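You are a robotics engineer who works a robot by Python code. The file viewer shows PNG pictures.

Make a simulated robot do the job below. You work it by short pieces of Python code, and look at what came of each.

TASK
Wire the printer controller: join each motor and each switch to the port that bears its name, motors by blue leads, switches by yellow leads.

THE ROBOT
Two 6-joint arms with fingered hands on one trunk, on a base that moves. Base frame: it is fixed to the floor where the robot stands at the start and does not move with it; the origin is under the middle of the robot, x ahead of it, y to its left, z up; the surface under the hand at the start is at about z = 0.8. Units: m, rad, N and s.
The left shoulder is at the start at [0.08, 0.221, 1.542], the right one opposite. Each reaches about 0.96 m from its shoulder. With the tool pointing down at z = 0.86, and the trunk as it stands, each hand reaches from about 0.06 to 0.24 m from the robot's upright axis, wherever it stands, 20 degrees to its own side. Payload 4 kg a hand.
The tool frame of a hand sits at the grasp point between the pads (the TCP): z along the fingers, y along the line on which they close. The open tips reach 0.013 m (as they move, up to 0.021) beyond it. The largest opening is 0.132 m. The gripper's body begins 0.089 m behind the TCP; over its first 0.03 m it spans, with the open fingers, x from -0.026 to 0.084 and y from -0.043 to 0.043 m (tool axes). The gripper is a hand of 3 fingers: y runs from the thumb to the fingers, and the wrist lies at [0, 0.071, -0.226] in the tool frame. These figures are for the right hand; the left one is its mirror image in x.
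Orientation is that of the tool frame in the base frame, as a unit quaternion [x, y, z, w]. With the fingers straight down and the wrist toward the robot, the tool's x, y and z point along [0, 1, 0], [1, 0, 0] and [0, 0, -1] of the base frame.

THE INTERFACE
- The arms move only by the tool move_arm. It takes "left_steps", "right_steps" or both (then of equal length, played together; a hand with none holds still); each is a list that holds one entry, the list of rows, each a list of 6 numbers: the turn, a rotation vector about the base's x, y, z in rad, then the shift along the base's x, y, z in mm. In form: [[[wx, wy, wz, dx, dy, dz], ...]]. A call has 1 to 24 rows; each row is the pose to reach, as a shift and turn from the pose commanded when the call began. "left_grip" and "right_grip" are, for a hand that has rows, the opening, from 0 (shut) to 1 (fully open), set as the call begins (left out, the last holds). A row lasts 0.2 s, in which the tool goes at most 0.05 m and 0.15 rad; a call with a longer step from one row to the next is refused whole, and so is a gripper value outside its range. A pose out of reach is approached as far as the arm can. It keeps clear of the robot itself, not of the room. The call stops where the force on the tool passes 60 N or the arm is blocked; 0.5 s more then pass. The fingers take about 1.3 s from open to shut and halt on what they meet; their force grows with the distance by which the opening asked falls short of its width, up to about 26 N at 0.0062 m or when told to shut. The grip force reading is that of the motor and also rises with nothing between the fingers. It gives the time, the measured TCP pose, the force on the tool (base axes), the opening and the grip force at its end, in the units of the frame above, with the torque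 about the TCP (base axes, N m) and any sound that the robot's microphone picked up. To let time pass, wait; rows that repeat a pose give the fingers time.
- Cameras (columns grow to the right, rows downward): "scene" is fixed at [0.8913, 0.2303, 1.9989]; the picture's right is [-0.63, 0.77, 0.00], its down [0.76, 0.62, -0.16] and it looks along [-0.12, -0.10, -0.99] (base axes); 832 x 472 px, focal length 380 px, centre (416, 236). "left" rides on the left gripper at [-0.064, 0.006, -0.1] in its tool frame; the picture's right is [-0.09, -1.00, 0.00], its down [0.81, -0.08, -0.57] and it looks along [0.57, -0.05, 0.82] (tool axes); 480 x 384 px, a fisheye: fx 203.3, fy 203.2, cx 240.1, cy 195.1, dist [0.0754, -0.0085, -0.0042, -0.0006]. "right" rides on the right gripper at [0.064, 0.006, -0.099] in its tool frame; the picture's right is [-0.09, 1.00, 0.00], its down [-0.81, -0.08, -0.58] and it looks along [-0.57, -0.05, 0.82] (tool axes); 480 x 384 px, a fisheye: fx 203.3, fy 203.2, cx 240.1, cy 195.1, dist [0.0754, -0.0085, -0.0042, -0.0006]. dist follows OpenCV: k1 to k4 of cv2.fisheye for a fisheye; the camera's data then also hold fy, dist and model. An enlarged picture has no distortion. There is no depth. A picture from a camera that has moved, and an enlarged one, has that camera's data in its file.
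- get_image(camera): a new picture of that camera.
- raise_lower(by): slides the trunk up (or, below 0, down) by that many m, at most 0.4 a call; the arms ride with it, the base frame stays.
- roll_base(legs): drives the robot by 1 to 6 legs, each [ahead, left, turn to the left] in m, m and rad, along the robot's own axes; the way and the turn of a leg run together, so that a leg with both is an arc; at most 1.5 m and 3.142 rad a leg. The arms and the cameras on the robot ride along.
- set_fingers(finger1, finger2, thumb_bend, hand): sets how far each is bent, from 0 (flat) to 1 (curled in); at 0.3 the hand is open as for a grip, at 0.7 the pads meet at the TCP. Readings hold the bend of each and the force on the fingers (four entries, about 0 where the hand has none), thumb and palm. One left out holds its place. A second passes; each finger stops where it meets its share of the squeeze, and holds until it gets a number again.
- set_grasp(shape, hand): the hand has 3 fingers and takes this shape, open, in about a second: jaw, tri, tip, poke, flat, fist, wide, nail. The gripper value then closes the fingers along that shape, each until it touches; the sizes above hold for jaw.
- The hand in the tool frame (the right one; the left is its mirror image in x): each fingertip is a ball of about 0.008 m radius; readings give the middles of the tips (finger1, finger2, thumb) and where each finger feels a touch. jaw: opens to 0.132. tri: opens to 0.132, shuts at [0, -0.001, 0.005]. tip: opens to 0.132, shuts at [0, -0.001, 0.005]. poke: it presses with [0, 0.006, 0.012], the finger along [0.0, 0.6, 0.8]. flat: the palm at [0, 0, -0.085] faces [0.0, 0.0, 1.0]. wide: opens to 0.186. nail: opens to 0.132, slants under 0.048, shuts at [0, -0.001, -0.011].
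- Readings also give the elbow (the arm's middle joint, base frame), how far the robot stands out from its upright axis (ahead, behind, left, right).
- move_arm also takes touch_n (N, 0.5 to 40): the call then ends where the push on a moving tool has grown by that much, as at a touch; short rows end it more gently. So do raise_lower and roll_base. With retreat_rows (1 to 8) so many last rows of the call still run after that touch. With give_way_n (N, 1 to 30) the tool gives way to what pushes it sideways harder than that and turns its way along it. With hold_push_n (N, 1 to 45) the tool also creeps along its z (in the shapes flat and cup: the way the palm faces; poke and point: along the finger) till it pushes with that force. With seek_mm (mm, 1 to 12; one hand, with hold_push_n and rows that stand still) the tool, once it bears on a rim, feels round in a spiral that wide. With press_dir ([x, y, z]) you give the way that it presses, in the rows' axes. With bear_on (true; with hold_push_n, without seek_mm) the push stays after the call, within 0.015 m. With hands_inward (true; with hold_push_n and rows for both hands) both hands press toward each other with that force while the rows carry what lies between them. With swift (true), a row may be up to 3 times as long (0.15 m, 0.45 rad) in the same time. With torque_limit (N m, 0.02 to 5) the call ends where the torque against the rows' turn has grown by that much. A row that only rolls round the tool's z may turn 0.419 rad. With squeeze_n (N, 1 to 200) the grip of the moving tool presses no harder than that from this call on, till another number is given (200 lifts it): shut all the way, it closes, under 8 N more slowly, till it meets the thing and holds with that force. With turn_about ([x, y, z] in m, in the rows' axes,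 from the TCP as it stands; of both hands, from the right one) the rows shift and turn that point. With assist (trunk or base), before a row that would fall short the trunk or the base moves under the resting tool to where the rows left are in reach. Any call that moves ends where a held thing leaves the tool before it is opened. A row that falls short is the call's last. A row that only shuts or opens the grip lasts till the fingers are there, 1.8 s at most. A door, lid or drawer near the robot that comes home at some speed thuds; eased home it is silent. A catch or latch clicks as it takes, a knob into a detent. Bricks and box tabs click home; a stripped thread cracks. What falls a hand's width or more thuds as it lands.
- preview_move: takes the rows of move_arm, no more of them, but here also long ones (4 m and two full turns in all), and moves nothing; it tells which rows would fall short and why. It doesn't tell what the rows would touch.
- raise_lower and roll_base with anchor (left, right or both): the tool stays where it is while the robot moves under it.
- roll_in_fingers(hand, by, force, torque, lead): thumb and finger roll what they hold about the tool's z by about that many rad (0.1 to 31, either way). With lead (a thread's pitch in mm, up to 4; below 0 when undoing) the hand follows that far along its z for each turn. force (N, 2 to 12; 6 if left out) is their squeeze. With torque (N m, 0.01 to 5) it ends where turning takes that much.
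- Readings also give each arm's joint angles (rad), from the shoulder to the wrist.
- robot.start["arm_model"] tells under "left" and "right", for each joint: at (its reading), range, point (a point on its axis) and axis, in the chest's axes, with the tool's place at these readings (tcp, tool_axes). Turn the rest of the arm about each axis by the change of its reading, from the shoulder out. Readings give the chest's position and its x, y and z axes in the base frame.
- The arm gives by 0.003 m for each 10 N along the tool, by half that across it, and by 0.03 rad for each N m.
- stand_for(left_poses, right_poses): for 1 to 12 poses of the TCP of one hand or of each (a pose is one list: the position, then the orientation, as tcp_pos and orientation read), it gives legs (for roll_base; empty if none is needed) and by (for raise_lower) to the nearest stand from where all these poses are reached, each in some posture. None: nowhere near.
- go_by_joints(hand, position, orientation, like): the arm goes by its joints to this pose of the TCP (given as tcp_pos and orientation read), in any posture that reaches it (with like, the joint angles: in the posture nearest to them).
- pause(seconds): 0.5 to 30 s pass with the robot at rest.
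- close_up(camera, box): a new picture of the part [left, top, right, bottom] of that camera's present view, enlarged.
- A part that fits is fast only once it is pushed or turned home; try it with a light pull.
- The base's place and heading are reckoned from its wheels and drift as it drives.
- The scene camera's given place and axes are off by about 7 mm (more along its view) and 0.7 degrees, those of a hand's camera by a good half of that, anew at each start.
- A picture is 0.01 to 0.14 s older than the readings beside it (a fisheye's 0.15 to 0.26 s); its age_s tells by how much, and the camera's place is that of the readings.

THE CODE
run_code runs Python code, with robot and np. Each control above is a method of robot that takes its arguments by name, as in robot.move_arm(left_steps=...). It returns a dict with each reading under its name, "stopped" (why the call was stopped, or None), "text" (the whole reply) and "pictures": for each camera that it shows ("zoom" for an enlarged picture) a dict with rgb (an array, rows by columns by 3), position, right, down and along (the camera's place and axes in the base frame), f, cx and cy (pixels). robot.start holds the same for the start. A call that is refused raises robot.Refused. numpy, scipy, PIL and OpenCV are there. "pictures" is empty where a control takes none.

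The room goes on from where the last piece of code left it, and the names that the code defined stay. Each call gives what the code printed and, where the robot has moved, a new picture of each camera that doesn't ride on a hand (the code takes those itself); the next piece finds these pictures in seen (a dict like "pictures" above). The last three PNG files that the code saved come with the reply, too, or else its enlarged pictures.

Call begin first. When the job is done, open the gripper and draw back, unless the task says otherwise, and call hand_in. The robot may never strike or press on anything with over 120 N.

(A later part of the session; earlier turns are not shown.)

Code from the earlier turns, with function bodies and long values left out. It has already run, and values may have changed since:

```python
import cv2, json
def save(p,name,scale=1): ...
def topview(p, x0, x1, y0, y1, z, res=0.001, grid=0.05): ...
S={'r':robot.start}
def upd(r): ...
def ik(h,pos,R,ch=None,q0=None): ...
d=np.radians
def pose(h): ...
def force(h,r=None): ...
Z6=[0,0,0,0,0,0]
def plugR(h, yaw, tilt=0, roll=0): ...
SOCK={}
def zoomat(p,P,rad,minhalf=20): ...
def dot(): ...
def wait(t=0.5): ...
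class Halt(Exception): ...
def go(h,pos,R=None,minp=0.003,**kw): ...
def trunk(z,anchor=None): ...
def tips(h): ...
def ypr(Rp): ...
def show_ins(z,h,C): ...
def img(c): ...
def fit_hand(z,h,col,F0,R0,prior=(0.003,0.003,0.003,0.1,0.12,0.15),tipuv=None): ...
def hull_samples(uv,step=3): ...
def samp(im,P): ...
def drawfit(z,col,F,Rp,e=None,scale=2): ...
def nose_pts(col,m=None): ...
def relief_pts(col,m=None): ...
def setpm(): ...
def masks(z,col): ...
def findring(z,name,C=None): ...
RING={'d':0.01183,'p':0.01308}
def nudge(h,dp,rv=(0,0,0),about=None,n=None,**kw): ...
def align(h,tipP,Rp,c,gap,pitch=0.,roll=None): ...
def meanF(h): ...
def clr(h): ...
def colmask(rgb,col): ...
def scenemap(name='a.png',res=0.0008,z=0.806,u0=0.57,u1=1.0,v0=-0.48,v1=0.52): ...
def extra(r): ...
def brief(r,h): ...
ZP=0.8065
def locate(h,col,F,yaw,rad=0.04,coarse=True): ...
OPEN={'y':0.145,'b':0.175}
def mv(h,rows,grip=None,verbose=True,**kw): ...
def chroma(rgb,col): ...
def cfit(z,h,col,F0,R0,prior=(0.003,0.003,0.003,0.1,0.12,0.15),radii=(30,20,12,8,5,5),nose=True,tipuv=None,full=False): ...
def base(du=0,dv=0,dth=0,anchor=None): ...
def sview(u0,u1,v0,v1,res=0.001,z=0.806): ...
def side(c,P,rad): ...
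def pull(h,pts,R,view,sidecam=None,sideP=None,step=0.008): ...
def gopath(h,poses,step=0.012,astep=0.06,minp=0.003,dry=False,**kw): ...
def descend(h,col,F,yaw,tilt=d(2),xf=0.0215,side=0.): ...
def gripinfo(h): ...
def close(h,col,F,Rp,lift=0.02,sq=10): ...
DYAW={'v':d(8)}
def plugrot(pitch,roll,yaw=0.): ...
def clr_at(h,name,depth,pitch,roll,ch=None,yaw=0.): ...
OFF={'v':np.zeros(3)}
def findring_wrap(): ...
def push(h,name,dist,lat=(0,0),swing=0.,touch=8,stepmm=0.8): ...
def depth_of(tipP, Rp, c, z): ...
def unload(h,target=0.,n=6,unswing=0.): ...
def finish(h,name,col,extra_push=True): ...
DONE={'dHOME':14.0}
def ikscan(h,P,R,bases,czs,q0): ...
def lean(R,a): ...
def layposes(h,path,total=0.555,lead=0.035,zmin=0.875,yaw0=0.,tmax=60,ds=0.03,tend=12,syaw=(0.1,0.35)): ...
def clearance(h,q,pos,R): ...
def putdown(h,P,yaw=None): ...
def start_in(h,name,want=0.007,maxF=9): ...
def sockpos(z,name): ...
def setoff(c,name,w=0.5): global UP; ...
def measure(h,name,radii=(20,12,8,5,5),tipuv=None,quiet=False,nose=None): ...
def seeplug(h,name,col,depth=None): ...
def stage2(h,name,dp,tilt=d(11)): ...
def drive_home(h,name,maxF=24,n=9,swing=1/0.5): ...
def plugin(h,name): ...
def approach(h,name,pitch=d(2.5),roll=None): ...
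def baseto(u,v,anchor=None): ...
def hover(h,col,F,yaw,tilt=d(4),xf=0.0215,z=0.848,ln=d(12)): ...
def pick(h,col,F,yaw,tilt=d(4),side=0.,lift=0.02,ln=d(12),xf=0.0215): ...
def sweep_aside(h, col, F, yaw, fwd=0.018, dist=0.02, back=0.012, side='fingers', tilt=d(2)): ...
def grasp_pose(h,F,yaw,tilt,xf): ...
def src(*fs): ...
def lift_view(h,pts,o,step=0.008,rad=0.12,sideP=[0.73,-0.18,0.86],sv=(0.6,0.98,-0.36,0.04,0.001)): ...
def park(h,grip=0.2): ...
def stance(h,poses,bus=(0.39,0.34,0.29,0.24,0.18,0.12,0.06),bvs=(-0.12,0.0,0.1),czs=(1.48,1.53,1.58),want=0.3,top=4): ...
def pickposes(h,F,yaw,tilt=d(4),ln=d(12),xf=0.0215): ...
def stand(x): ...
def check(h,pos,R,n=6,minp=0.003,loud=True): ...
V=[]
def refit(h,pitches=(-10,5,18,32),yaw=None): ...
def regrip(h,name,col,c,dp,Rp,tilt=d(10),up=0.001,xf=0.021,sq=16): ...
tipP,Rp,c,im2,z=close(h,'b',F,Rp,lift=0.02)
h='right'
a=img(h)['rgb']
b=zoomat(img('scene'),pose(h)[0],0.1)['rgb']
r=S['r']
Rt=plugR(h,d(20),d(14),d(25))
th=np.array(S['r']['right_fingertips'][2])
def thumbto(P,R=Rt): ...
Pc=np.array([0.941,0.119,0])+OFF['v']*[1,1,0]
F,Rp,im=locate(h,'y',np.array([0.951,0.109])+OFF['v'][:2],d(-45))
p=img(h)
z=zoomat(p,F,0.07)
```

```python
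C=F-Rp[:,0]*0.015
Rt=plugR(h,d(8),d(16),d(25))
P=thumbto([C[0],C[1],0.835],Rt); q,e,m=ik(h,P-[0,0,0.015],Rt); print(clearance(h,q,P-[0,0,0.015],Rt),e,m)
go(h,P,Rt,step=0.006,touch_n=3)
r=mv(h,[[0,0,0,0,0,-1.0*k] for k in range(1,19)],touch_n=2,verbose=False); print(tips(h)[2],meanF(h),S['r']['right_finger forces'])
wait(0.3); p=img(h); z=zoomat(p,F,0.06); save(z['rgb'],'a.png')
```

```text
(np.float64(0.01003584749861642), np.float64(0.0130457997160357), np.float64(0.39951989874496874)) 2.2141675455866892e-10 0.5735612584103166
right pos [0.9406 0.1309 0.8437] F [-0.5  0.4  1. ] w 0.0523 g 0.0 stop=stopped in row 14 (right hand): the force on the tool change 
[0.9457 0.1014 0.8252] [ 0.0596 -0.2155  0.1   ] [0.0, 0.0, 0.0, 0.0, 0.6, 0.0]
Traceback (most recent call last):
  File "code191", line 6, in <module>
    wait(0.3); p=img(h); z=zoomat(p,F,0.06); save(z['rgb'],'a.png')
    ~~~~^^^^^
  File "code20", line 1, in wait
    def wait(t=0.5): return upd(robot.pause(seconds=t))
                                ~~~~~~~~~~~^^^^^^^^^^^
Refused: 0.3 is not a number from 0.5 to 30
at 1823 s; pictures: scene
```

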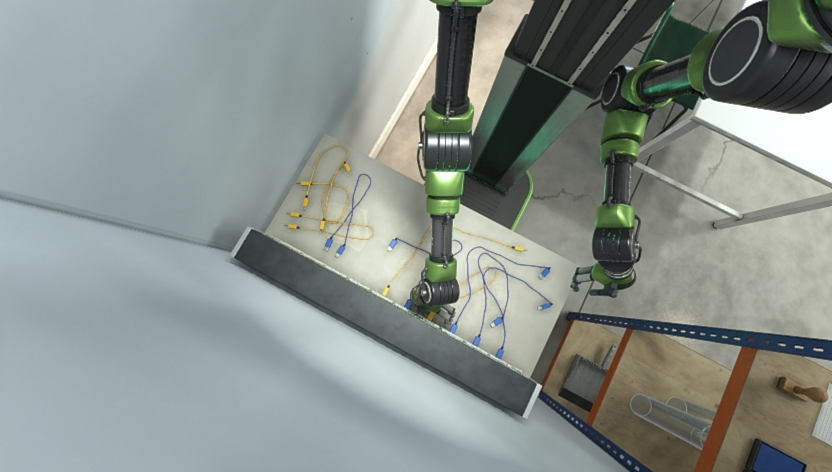

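```python
wait(0.5); p=img(h); z0=zoomat(p,F,0.05)['rgb']; print(S['r'].get('right_touch'))
mv(h,[[0,0,0,0,0,-0.6],[0,0,0,0,0,-1.2]],verbose=False); print(meanF(h))
nudge(h,[-0.02,-0.003,0],n=8,touch_n=6); print(meanF(h),tips(h)[2])
p=img(h); z=zoomat(p,F-[0.02,0,0],0.05); save(np.hstack([z0,z['rgb']]),'a.png')
```

```text
[None, None, [0.0049, -0.0394, 0.0139]]
[0.3329 0.1384 1.6   ]
[0.4118 0.021  0.3   ] [0.925  0.0981 0.8254]
at 1827 s; pictures: scene, a.png
```

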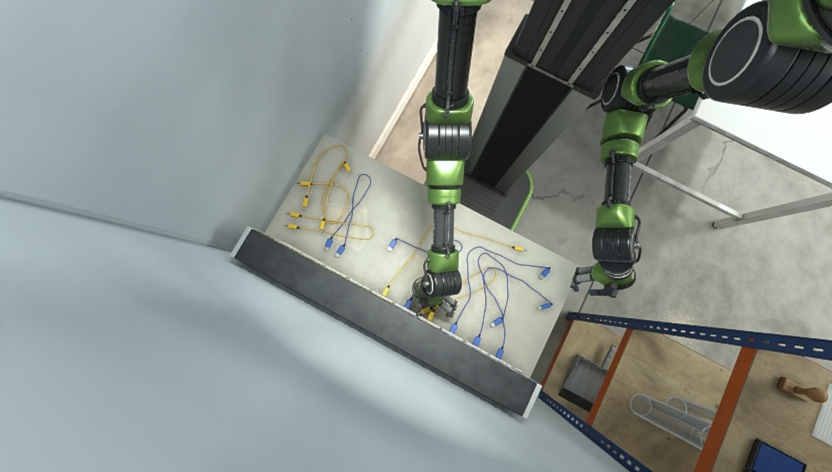

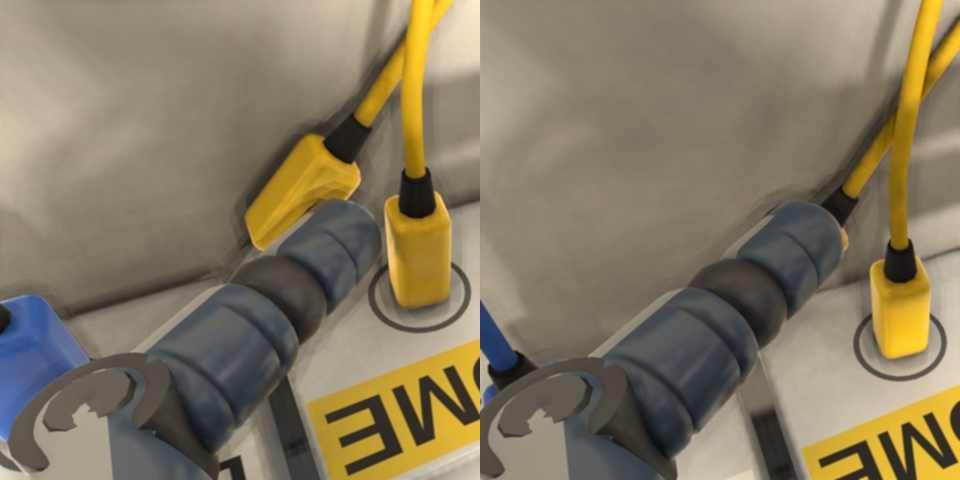

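```python
nudge(h,[-0.02,0.0,0.035],n=6); wait(0.6)
F2,Rp2,im=locate(h,'y',F-[0.006,0,0],d(-46))
p=img(h); z=zoomat(p,F,0.06); save(np.hstack([im,z['rgb']]),'a.png')
```

```text
plug [0.9963 0.1243 0.8047] [-9.9 -6.6  1.3] res 1.06 n 87
at 1830 s; pictures: scene, a.png
```

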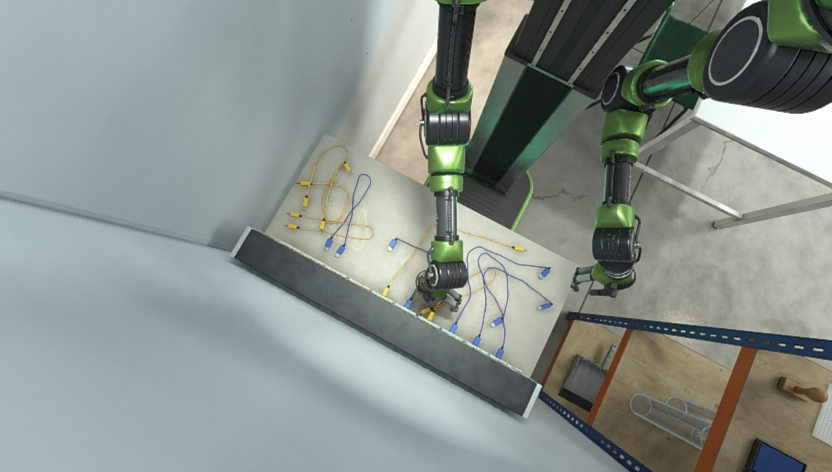

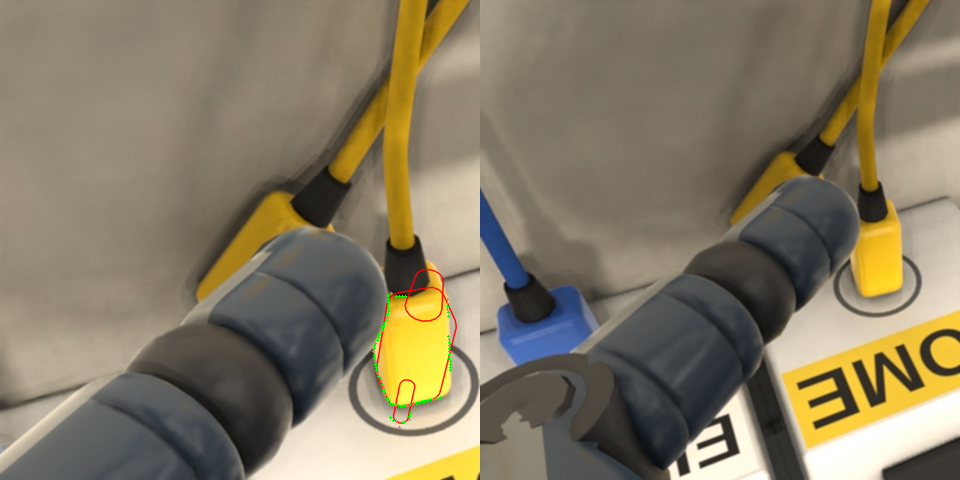

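```python
go(h,[0.87,0.15,0.90],plugR(h,0,d(8)),step=0.015,grip=1.0); wait(0.7)
p=img(h); z=zoomat(p,[0.85,0.16,0.806],0.13); a=topview(z,0.70,0.97,0.02,0.32,0.804,0.0003,grid=0.025); save(a,'a.png')
```

```text
at 1832 s; pictures: scene, a.png
```

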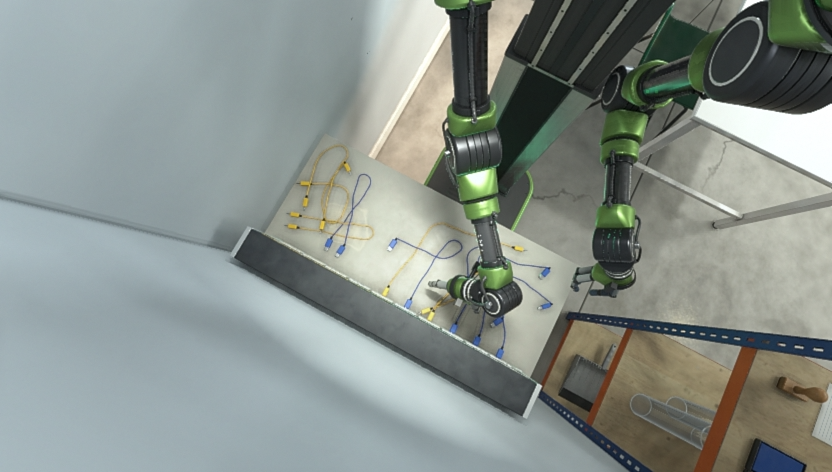

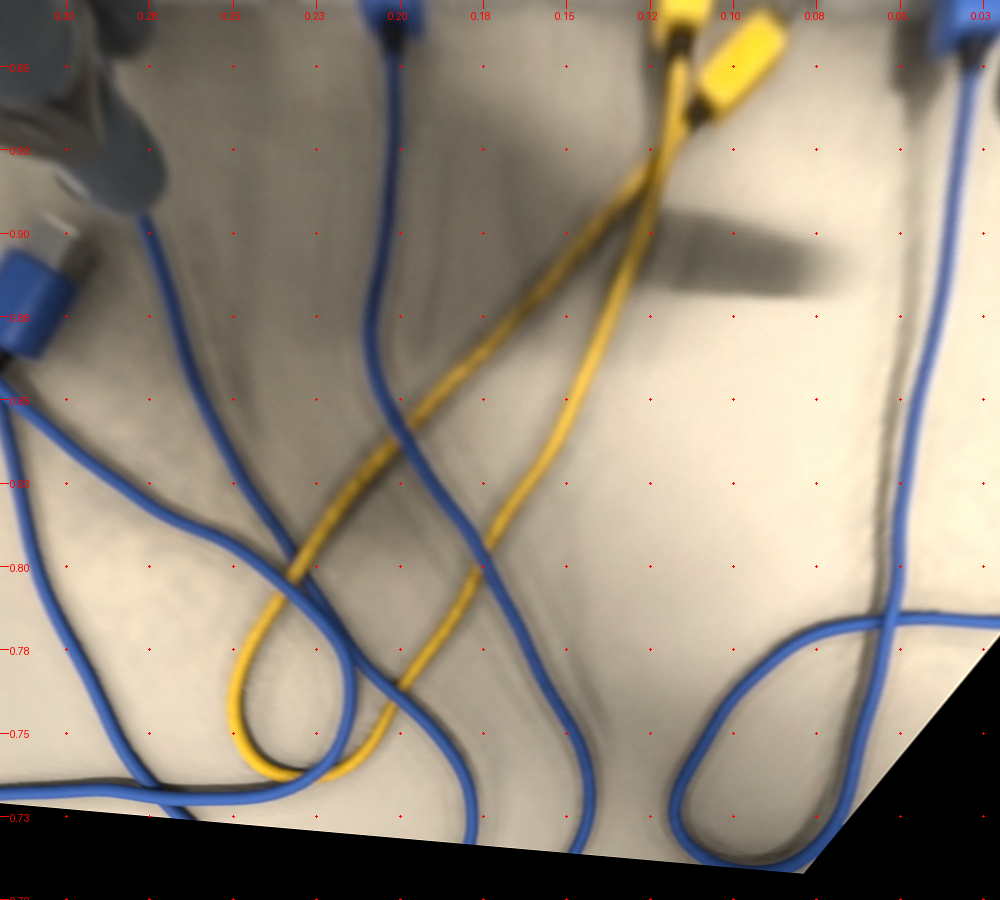

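```python
mv(h,[Z6],grip=0.7,verbose=False); th=np.array(S['r']['right_fingertips'][2]); Rt=plugR(h,d(0),d(8),d(18))
print((Rt@np.array(S['r']['right_fingertips']).T).T)
go(h,thumbto([0.897,0.167,0.84],Rt),Rt,step=0.012); go(h,thumbto([0.897,0.167,0.822],Rt),Rt,step=0.004,touch_n=2.5)
r=mv(h,[[0,0,0,0,0,-1.0*k] for k in range(1,18)],touch_n=2,verbose=False); print(tips(h)[2],meanF(h))
V=[zoomat(img(h),[0.89,0.14,0.806],0.07)['rgb']]
for k in range(2):
    nudge(h,[-0.035,0,0],n=10,touch_n=5); print(meanF(h),tips(h)[2]); V.append(zoomat(img(h),[0.88,0.14,0.806],0.07)['rgb'])
save(np.hstack(V),'a.png')
```

```text
[[-0.0113  0.0531  0.0097]
 [ 0.0123  0.0523  0.0131]
 [ 0.0007 -0.0513 -0.0218]]
CHECK FAIL right [0.8963 0.2183 0.8438] clear [0.0484 0.015  0.4163] margin 0.18 q [-0.7   0.73  0.    0.21 -0.41 -1.11 -0.62]
Traceback (most recent call last):
  File "code195", line 3, in <module>
    go(h,thumbto([0.897,0.167,0.84],Rt),Rt,step=0.012); go(h,thumbto([0.897,0.167,0.822],Rt),Rt,step=0.004,touch_n=2.5)
                                                        ~~^^^^^^^^^^^^^^^^^^^^^^^^^^^^^^^^^^^^^^^^^^^^^^^^^^^^^^^^^^^^^
  File "code27", line 35, in go
    if not check(h,pos,R,minp=minp): raise Halt('check')
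                                     ^^^^^^^^^^^^^^^^^^^
Halt: check
at 1836 s; pictures: scene
```

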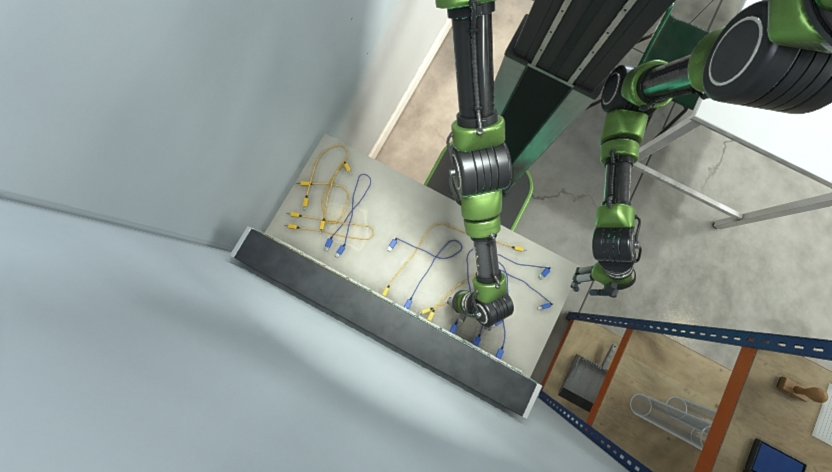

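```python
print(pose('left')[0]); go('left',[0.76,0.44,0.96],plugR('left',0,d(22)))
trunk(1.455,anchor='right'); print(pose('left')[0])
go(h,thumbto([0.897,0.167,0.822],Rt),Rt,step=0.004,touch_n=2.5)
r=mv(h,[[0,0,0,0,0,-1.0*k] for k in range(1,18)],touch_n=2,verbose=False); print(tips(h)[2],meanF(h))
V=[zoomat(img(h),[0.89,0.14,0.806],0.07)['rgb']]
for k in range(2):
    nudge(h,[-0.035,0,0],n=10,touch_n=5); print(meanF(h),tips(h)[2]); V.append(zoomat(img(h),[0.88,0.14,0.806],0.07)['rgb'])
save(np.hstack(V),'a.png')
```

```text
[0.7017 0.4448 0.9854]
[0.7592 0.4385 0.8497]
right pos [0.8966 0.2177 0.8329] F [ 0.1 -0.   0.3] w 0.0911 g 0.0 stop=stopped in row 14 (right hand): the force on the tool change 
[0.897  0.1669 0.8112] [-0.2944  0.0578 -0.1   ]
[0.5274 0.6098 0.9   ] [0.8613 0.1669 0.8109]
[1.4894 0.3188 1.8   ] [0.828  0.166  0.8128]
at 1851 s; pictures: scene, a.png
```

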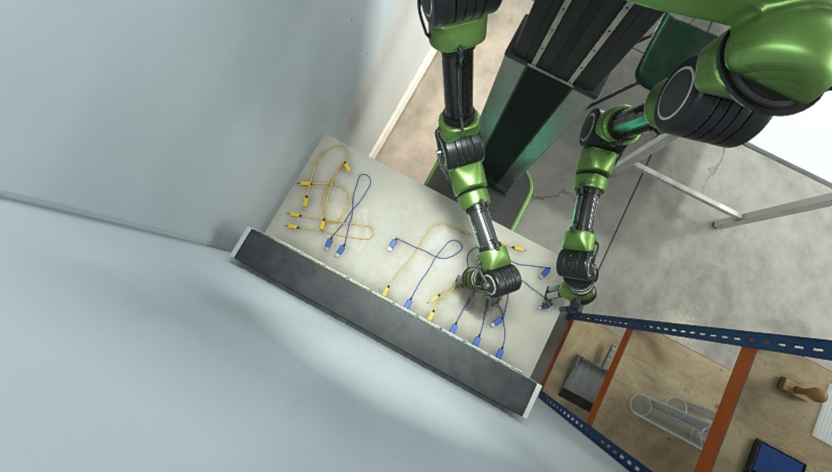

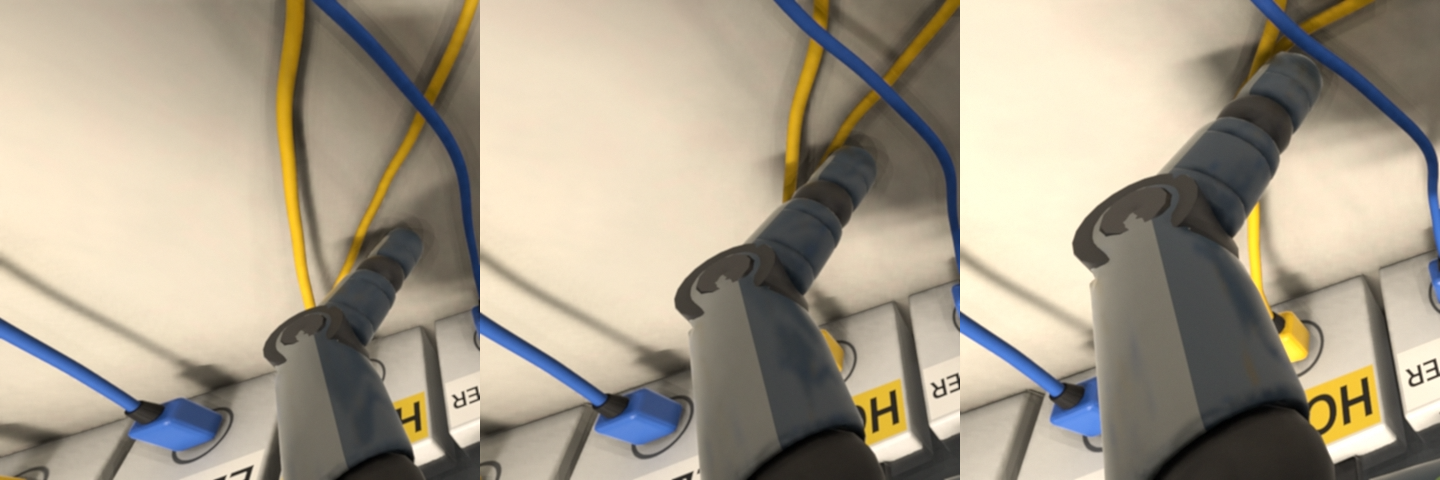

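```python
nudge(h,[0.006,0,0.004],n=2); trunk(1.56); park(h); wait(0.6)
A=sview(0.62,0.98,-0.03,0.49,0.0005); save(A,'a.png')
```

```text
at 1857 s; pictures: scene, a.png
```

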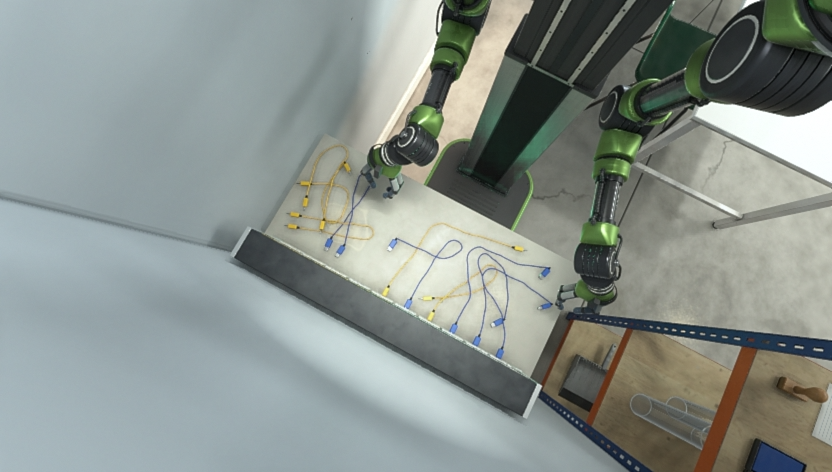

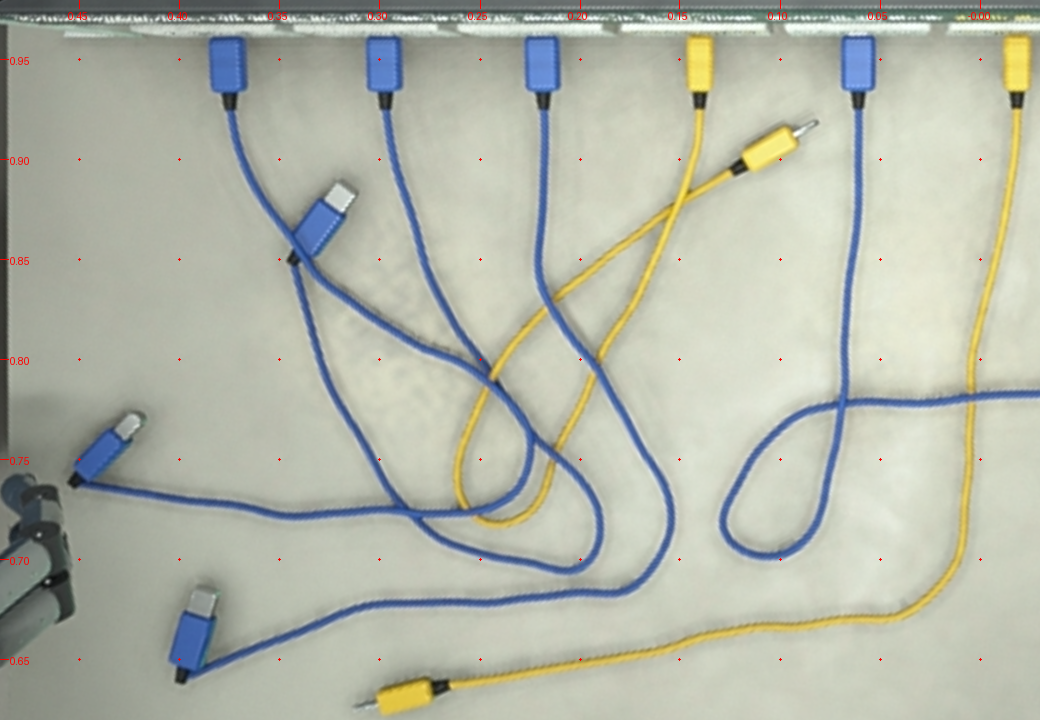

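```python
def portposes(h,name,tilt=d(5)):
    s=1 if h=='left' else -1; C=SOCK[name]+OFF['v']; R=plugR(h,-s*d(8),tilt,-0.03*s)
    return [(C+[-0.07,0,0.012],R),(C+[-0.02,0,0.006],R)]
stance('left',pickposes('left',[0.912,0.093],d(-58),ln=d(10)))
for hh,nm in [('left','pHOME'),('right','pHOME'),('left','pLIFT'),('left','pSHOULDER'),('left','pAUGER'),('right','pSTOP')]:
    print(hh,nm,end=' '); stance(hh,portposes(hh,nm),bus=(0.34,0.29,0.24,0.19),bvs=(-0.12,0,0.1),czs=(1.58,),want=0.25)
dot()
```

```text
0.69 @ 0.37 0.10 1.56 | 0.67 @ 0.39 0.10 1.58 | 0.97 @ 0.39 0.10 1.53 | 0.76 @ 0.34 0.10 1.53
left pHOME 0.26 @ 0.34 0.00 1.58 | 0.30 @ 0.34 -0.12 1.58 | 0.38 @ 0.29 -0.12 1.58
right pHOME 0.26 @ 0.37 0.10 1.56 | 0.34 @ 0.34 0.10 1.58 | 0.41 @ 0.29 0.10 1.58 | 0.27 @ 0.34 0.00 1.58
left pLIFT 0.31 @ 0.34 0.10 1.58 | 0.39 @ 0.29 0.10 1.58 | 0.41 @ 0.34 0.00 1.58 | 0.47 @ 0.29 0.00 1.58
left pSHOULDER 0.42 @ 0.37 0.10 1.56 | 0.48 @ 0.34 0.10 1.58 | 0.53 @ 0.29 0.10 1.58 | 0.61 @ 0.34 0.00 1.58
left pAUGER 0.26 @ 0.34 0.10 1.58 | 0.27 @ 0.34 0.00 1.58 | 0.36 @ 0.29 0.00 1.58 | 0.37 @ 0.34 -0.12 1.58
right pSTOP 0.68 @ 0.37 0.10 1.56 | 0.74 @ 0.34 0.10 1.58 | 0.78 @ 0.29 0.10 1.58 | 0.60 @ 0.34 0.00 1.58
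at 1857 s; pictures: dot.png
```

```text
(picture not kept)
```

```python
h='left'; trunk(1.53)
go(h,[0.83,0.17,0.91],lean(plugR(h,d(-40),d(4)),d(15)),step=0.045,astep=0.14)
P,R=grasp_pose(h,np.array([0.912,0.093,ZP])+OFF['v']*[1,1,0],d(-58),d(4),0.0215); q,e,m=ik(h,P,R); print(clearance(h,q,P,R))
pick(h,'y',[0.912,0.093],d(-58),ln=d(10)); print(clr(h))
```

```text
(np.float64(0.008817313337538334), np.float64(-0.006680373224408398), np.float64(0.3844123441921905))
  plug [0.9183 0.0731 0.8063] [-61.4  -0.8   0.1] res 0.47 n 208
CHECK FAIL left [0.9076 0.0918 0.834 ] clear [0.0004 0.0209 0.3711] margin 1.02 q [-0.51  0.27  0.    1.06 -0.6  -0.92 -1.95]
Traceback (most recent call last):
  File "code199", line 4, in <module>
    pick(h,'y',[0.912,0.093],d(-58),ln=d(10)); print(clr(h))
    ~~~~^^^^^^^^^^^^^^^^^^^^^^^^^^^^^^^^^^^^^
  File "code91", line 9, in pick
    F,Rp,im1=descend(h,col,F,yaw,tilt=tilt,side=side,xf=xf)
             ~~~~~~~^^^^^^^^^^^^^^^^^^^^^^^^^^^^^^^^^^^^^^^
  File "code63", line 3, in descend
    go(h,[P[0],P[1],0.834],R,step=0.01,grip=OPEN[col]); go(h,[P[0],P[1],0.8275],R,step=0.004,touch_n=4); wait(0.6)
    ~~^^^^^^^^^^^^^^^^^^^^^^^^^^^^^^^^^^^^^^^^^^^^^^^^
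  File "code27", line 35, in go
    if not check(h,pos,R,minp=minp): raise Halt('check')
                                     ^^^^^^^^^^^^^^^^^^^
Halt: check
at 1864 s; pictures: scene, 2665_zoom.png
```

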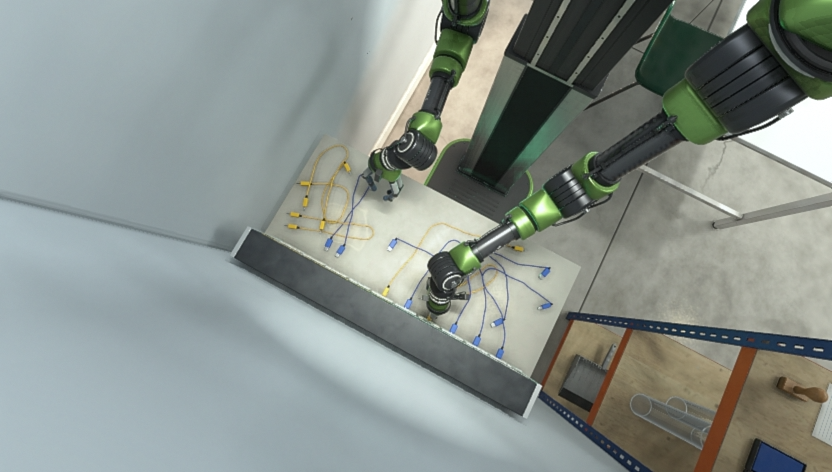

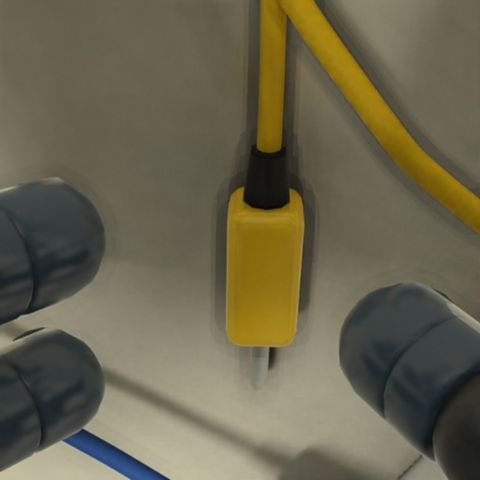

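```python
mv(h,[Z6],grip=OPEN['y'],verbose=False)
F=np.array([0.9183,0.0731,0.8063]); yaw=d(-61.4)
_d=DYAW['v']; DYAW['v']=d(-5)
try: F,Rp,im1=descend(h,'y',F,yaw,tilt=d(4))
finally: DYAW['v']=_d
print(clr(h))
if tips(h)[:,2].min()>0.8125: save(im1,'a.png'); raise Halt('stopped high')
tipP,Rp,c,im2,z=close(h,'y',F,Rp,lift=0.02)
save(np.hstack([im1,im2]),'a.png')
```

```text
plug [0.9189 0.0711 0.8065] [-61.5  -0.2  -2.1] res 0.29 n 226
left pos [0.9058 0.088  0.8189] F [-1.8 -0.5  0.3] w 0.0181 g 0.0 stop=stopped in row 12 (left hand): the force on the tool changed 
  tip heights [0.8135 0.8146 0.8139] ff [0.0, 0.0, 0.0, 0.1, 4.6, 0.0] F [-3.  -1.   2.5]
  plug [0.9183 0.0743 0.8065] [-60.6   0.1  -2. ] res 0.45 n 220
  plug front in tool [17.6 -3.2 13.1] tips y [ 0.0171  0.0174 -0.0172]
[0.0106 0.0053 0.3901]
Traceback (most recent call last):
  File "code200", line 7, in <module>
    if tips(h)[:,2].min()>0.8125: save(im1,'a.png'); raise Halt('stopped high')
                                                     ^^^^^^^^^^^^^^^^^^^^^^^^^^
Halt: stopped high
at 1873 s; pictures: scene, a.png
```

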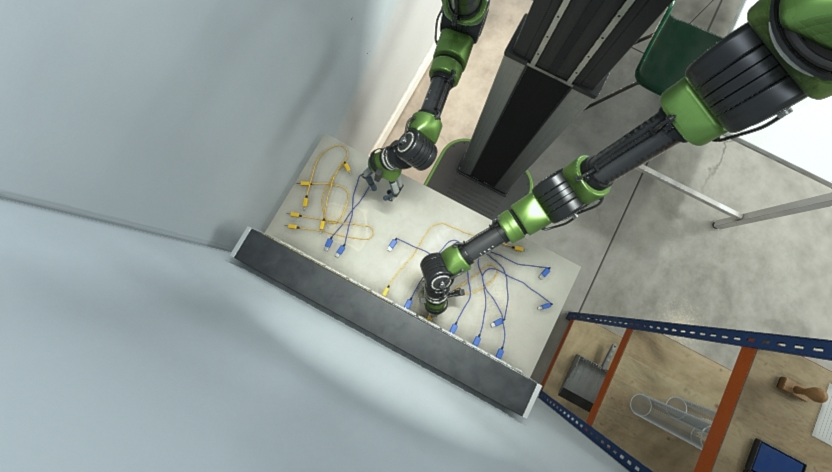

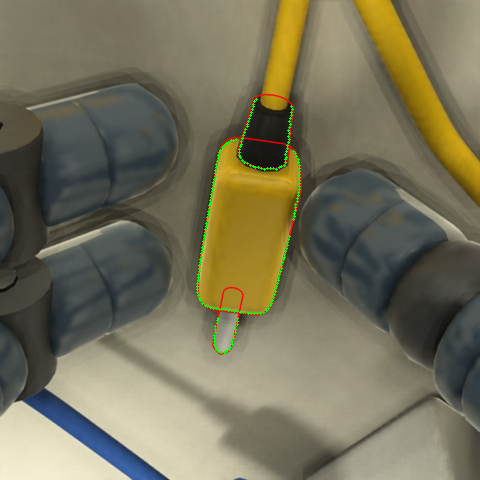

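```python
nudge(h,[-0.002,-0.001,0.0005],n=2)
mv(h,[Z6],grip=0,squeeze_n=6,verbose=False)
nudge(h,[-0.035,-0.006,0.001],[0,0,d(18)],touch_n=5,n=10)
mv(h,[Z6],grip=OPEN['y']+0.04,verbose=False); nudge(h,[0,0,0.022],n=4); wait(0.6)
F,Rp,im0=locate(h,'y',F+[-0.032,0,0],d(-45)); yaw=np.radians(ypr(Rp)[0])
F,Rp,im1=descend(h,'y',F,yaw,tilt=d(4))
if tips(h)[:,2].min()>0.8125: save(np.hstack([im0,im1]),'a.png'); raise Halt('stopped high')
tipP,Rp,c,im2,z=close(h,'y',F,Rp,lift=0.02)
save(np.hstack([im0,im1,im2]),'a.png')
```

```text
plug [0.8911 0.0576 0.8065] [-68.3  -0.1  -0.7] res 0.18 n 198
  plug [0.8919 0.0565 0.8065] [-68.4  -0.1   2.4] res 0.22 n 225
left pos [0.8835 0.0779 0.8158] F [0.4 0.  0.6] w 0.0184 g 0.0 stop=stopped in row 14 (left hand): the force on the tool changed 
  tip heights [0.8106 0.8114 0.8107] ff [0.1, 0.0, 0.1, 0.1, 1.4, 0.0] F [0.  0.6 1.5]
  plug [0.8898 0.0576 0.8065] [-68.3  -0.2   1.9] res 0.24 n 223
  plug front in tool [19.8 -0.7 10.3] tips y [ 0.0183  0.0167 -0.0176]
front-tcp [  5.9 -22.3  -8.9] ypr [-68.6   1.2   4.4] res 0.45 n 119
  w 0.0061 ff [4.3 5.2 9.8] tips in plug frame [[-35.3, -5.4, 4.0], [-12.1, -9.2, 5.4], [-20.4, 15.7, 4.0]]
at 1891 s; pictures: scene, a.png
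```

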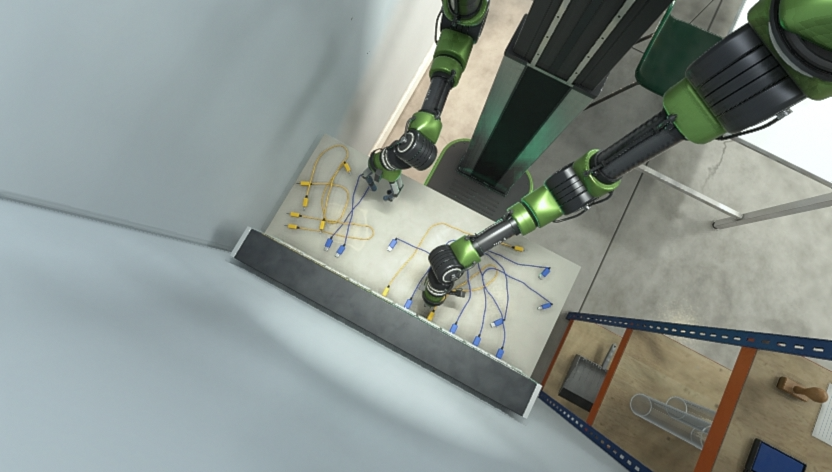

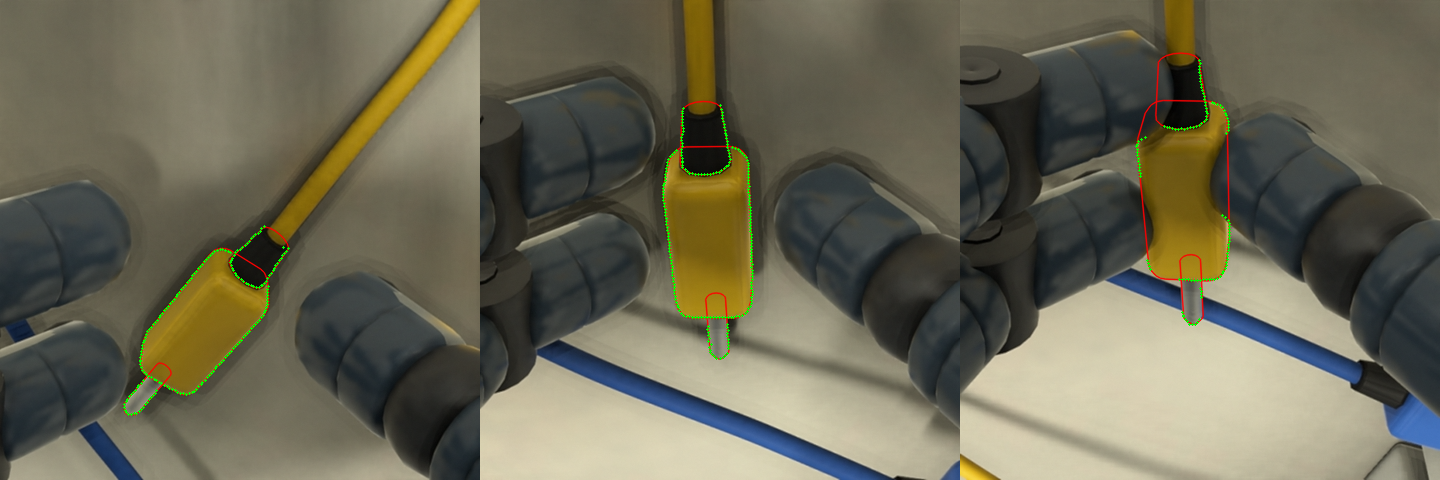

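```python
gopath(h,[([0.865,0.06,0.87],lean(plugR(h,d(-55),d(4)),d(6)))],step=0.006,astep=0.08)
trunk(1.58,anchor='left'); base(-0.05,-0.17,anchor='left')
gopath(h,[([0.85,0.03,0.93],plugR(h,d(-25),d(12))),([0.865,-0.03,0.99],plugR(h,d(-8),d(8)))],step=0.006,astep=0.08,touch_n=4); wait(0.6)
tipP,Rp,c,im,z=measure(h,None,radii=(30,20,12,8,5,5)); gripinfo(h); print(force(h))
A=sview(0.62,0.98,-0.12,0.49,0.0007); save(np.hstack([A,cv2.resize(im,(A.shape[0],A.shape[0]))]),'a.png')
```

```text
base [ 0.3117 -0.0695  1.5791]  
front-tcp [22.1 -1.  -6.5] ypr [-0.7  8.   5.3] res 0.47 n 148
  w 0.006 ff [4.1 5.5 9.8] tips in plug frame [[-33.8, -7.1, 4.8], [-10.6, -10.9, 5.0], [-19.0, 14.1, 4.3]]
[-0.3925  0.0771  0.1   ]
at 1906 s; pictures: scene, a.png
```

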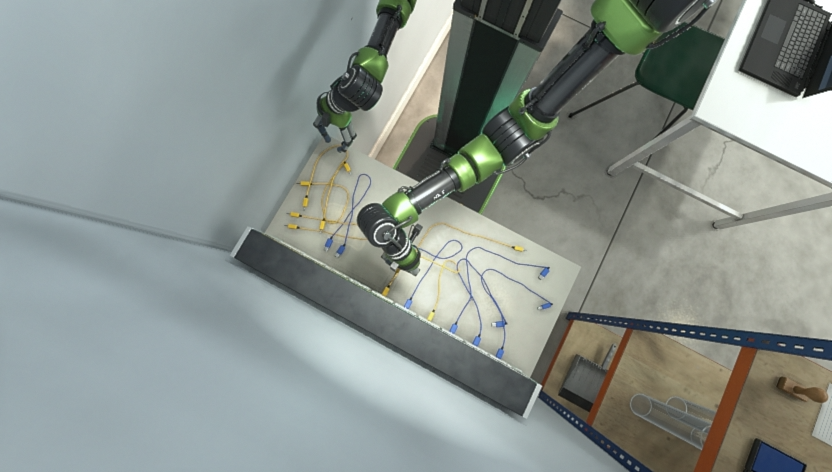

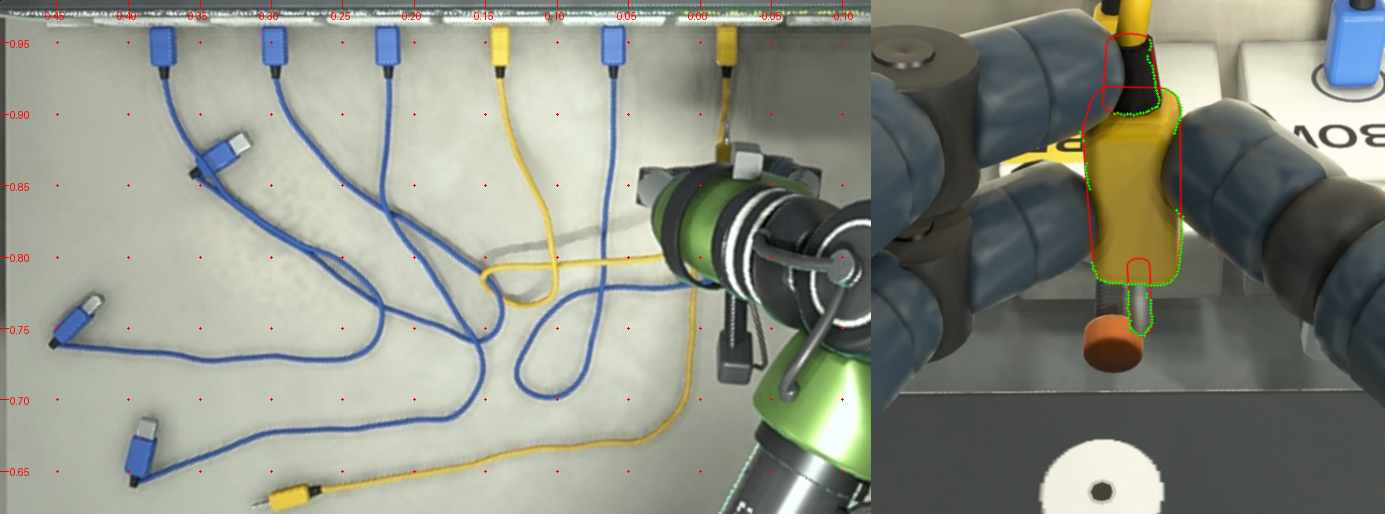

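```python
print(RING, clr_at(h,'pHOME',0.014,d(1),0))
tipP,Rp,c,im=approach(h,'pHOME',d(1.0)); print(clr(h),S['r']['left_joint angles'])
p=img(h); save(np.hstack([im,zoomat(p,c,0.09)['rgb']]),'a.png')
```

```text
{'d': 0.01183, 'p': 0.01308} (np.float64(4.7807190771420665), np.float64(2.5010237761846584e-09), 0.415042015696115)
front-tcp [21.1 -0.8 -9.9] ypr [-0.3  1.2  3.6] res 0.44 n 147 | ring r 13.47 n 120 off [ -1.9 -23.5  -0.3] | tip-sock [-13.2   3.7  -1.4]
front-tcp [23.2  0.  -9.8] ypr [-0.   1.3  1.2] res 0.45 n 160 | ring r 13.11 n 115 off [ -1.  -24.1  -0.1] | tip-sock [-4.1  0.6  1.3]
[0.0235 0.1745 0.3514] [-0.407, 0.559, 0.0, 0.937, -0.602, -1.674, -1.253]
at 1912 s; pictures: scene, a.png
```

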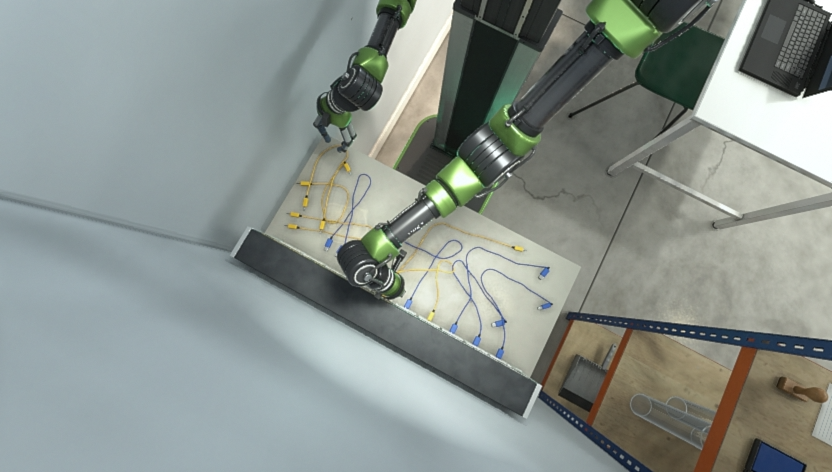

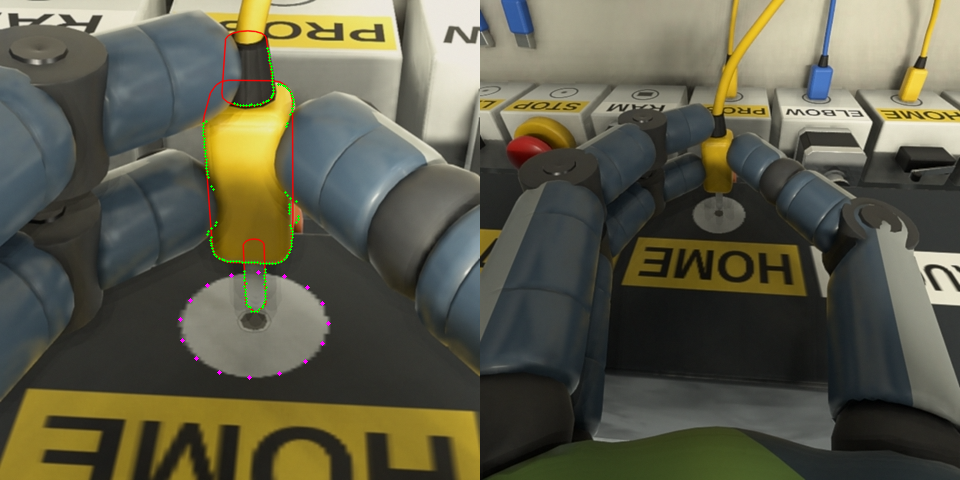

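```python
plugin('left','pHOME'); print(DONE)
```

```text
front-tcp [ 22.4   0.3 -10.5] ypr [0.1 1.1 2.4] res 0.43 n 155 | ring r 13.05 n 120 off [ -0.6 -23.7  -1.6] | tip-sock [-18.2  -1.8   0.3]
front-tcp [22.1 -1.1 -9.3] ypr [-0.   0.1 -0.6] res 0.46 n 150 | ring r 13.10 n 114 off [ -1.4 -23.4  -0.9] | tip-sock [-4.  -0.1  1.2]
  F [-2.  -0.9  0.5] clear 14.7
  depth 3.7 ypr [0.1 1.6 2.4] tip-sock [3.1 0.1 0.7]
  F [-3.9  0.5 -0.5] clear 14.0
  depth 5.1 ypr [1.  1.9 2.7] tip-sock [3.2 0.3 2.2]
  F [-4.2 -0.4 -0.6] clear 11.3
  depth 7.8 ypr [0.4 1.8 3.1] tip-sock [5.7 0.3 2.5]
  in socket: depth 7.5 of 14.1 ypr [-1.9  3.8  1.2] res 0.31 ring n 97
  in socket: depth 7.4 of 14.1 ypr [-2.2  2.5  1.3] res 0.43 ring n 98
  regrip error [-0.5  0.7  1.5]
  F after closing [-1.5 -0.7 -0.1]
  w 0.01 ff [ 6.6  7.  13.7] tips in plug frame [[-33.3, -8.7, -1.3], [-8.9, -11.4, 0.4], [-18.6, 13.3, -0.4]]
  F [-4.1 -0.1  0.4] clear 10.5
  depth 7.1 ypr [-1.3  0.7  3. ] snap False
  F [-7.2  0.4 -0.4] clear 11.4
  depth 8.2 ypr [-0.5  3.5  5.4] snap False
  F [-10.3   1.   -0.7] clear 10.3
  depth 8.8 ypr [-0.4  3.8  5.8] snap False
  F [-13.    1.3  -1. ] clear 9.3
  depth 9.7 ypr [-0.3  3.3  5.8] snap False
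['heard: snap']
  F [-12.5   2.1  -0.7] clear 3.7
  depth 13.8 ypr [-0.1  2.4  4.3] snap True
  F [-13.7   1.1  -0.2] clear 3.6
  depth 13.9 ypr [-1.2  0.5  3.2] snap False
  pull test [ 2.4  1.5 -0.9]
  in socket: depth 14.1 of 14.1 ypr [-1.3  0.   6.3] res 0.35 ring n 99
{'dHOME': 14.0, 'dPROBE': np.float64(13.9), 'dLIFT': np.float64(12.2), 'dAUGER': np.float64(12.5), 'dSHOULDER': np.float64(12.6), 'dELBOW': np.float64(12.5), 'pHOME': np.float64(14.1)}
at 1952 s; pictures: scene, a.png
```

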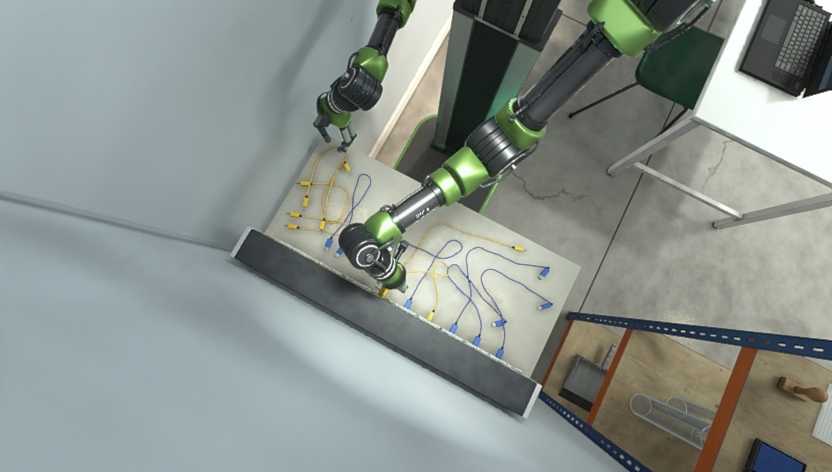

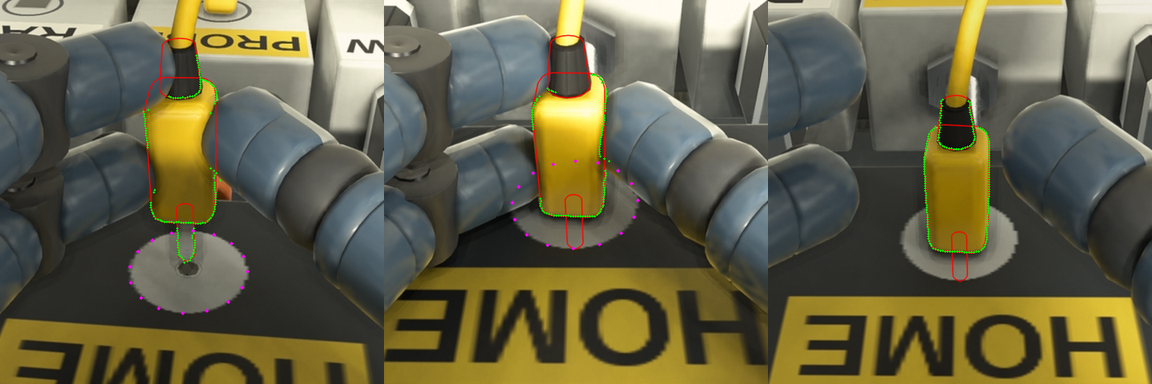

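```python
go(h,[0.80,-0.03,1.04],plugR(h,0,d(32)),step=0.03); go(h,[0.70,0.18,0.99],plugR(h,0,d(25)),step=0.04)
baseto(0.31,0.06)
Fo=np.array([0.763,0.43])+OFF['v'][:2]
go(h,[Fo[0]-0.02,Fo[1],0.87],plugR(h,d(-45),d(4)),step=0.04,grip=0.6); wait(0.7)
p=img(h); z=zoomat(p,[Fo[0]-0.01,Fo[1],0.806],0.07); a=topview(z,0.69,0.81,0.35,0.47,0.808,0.00025,grid=0.02); save(np.hstack([z['rgb'],a]),'a.png')
```

```text
base [0.315  0.0614 1.5792]
at 1961 s; pictures: scene, a.png
```

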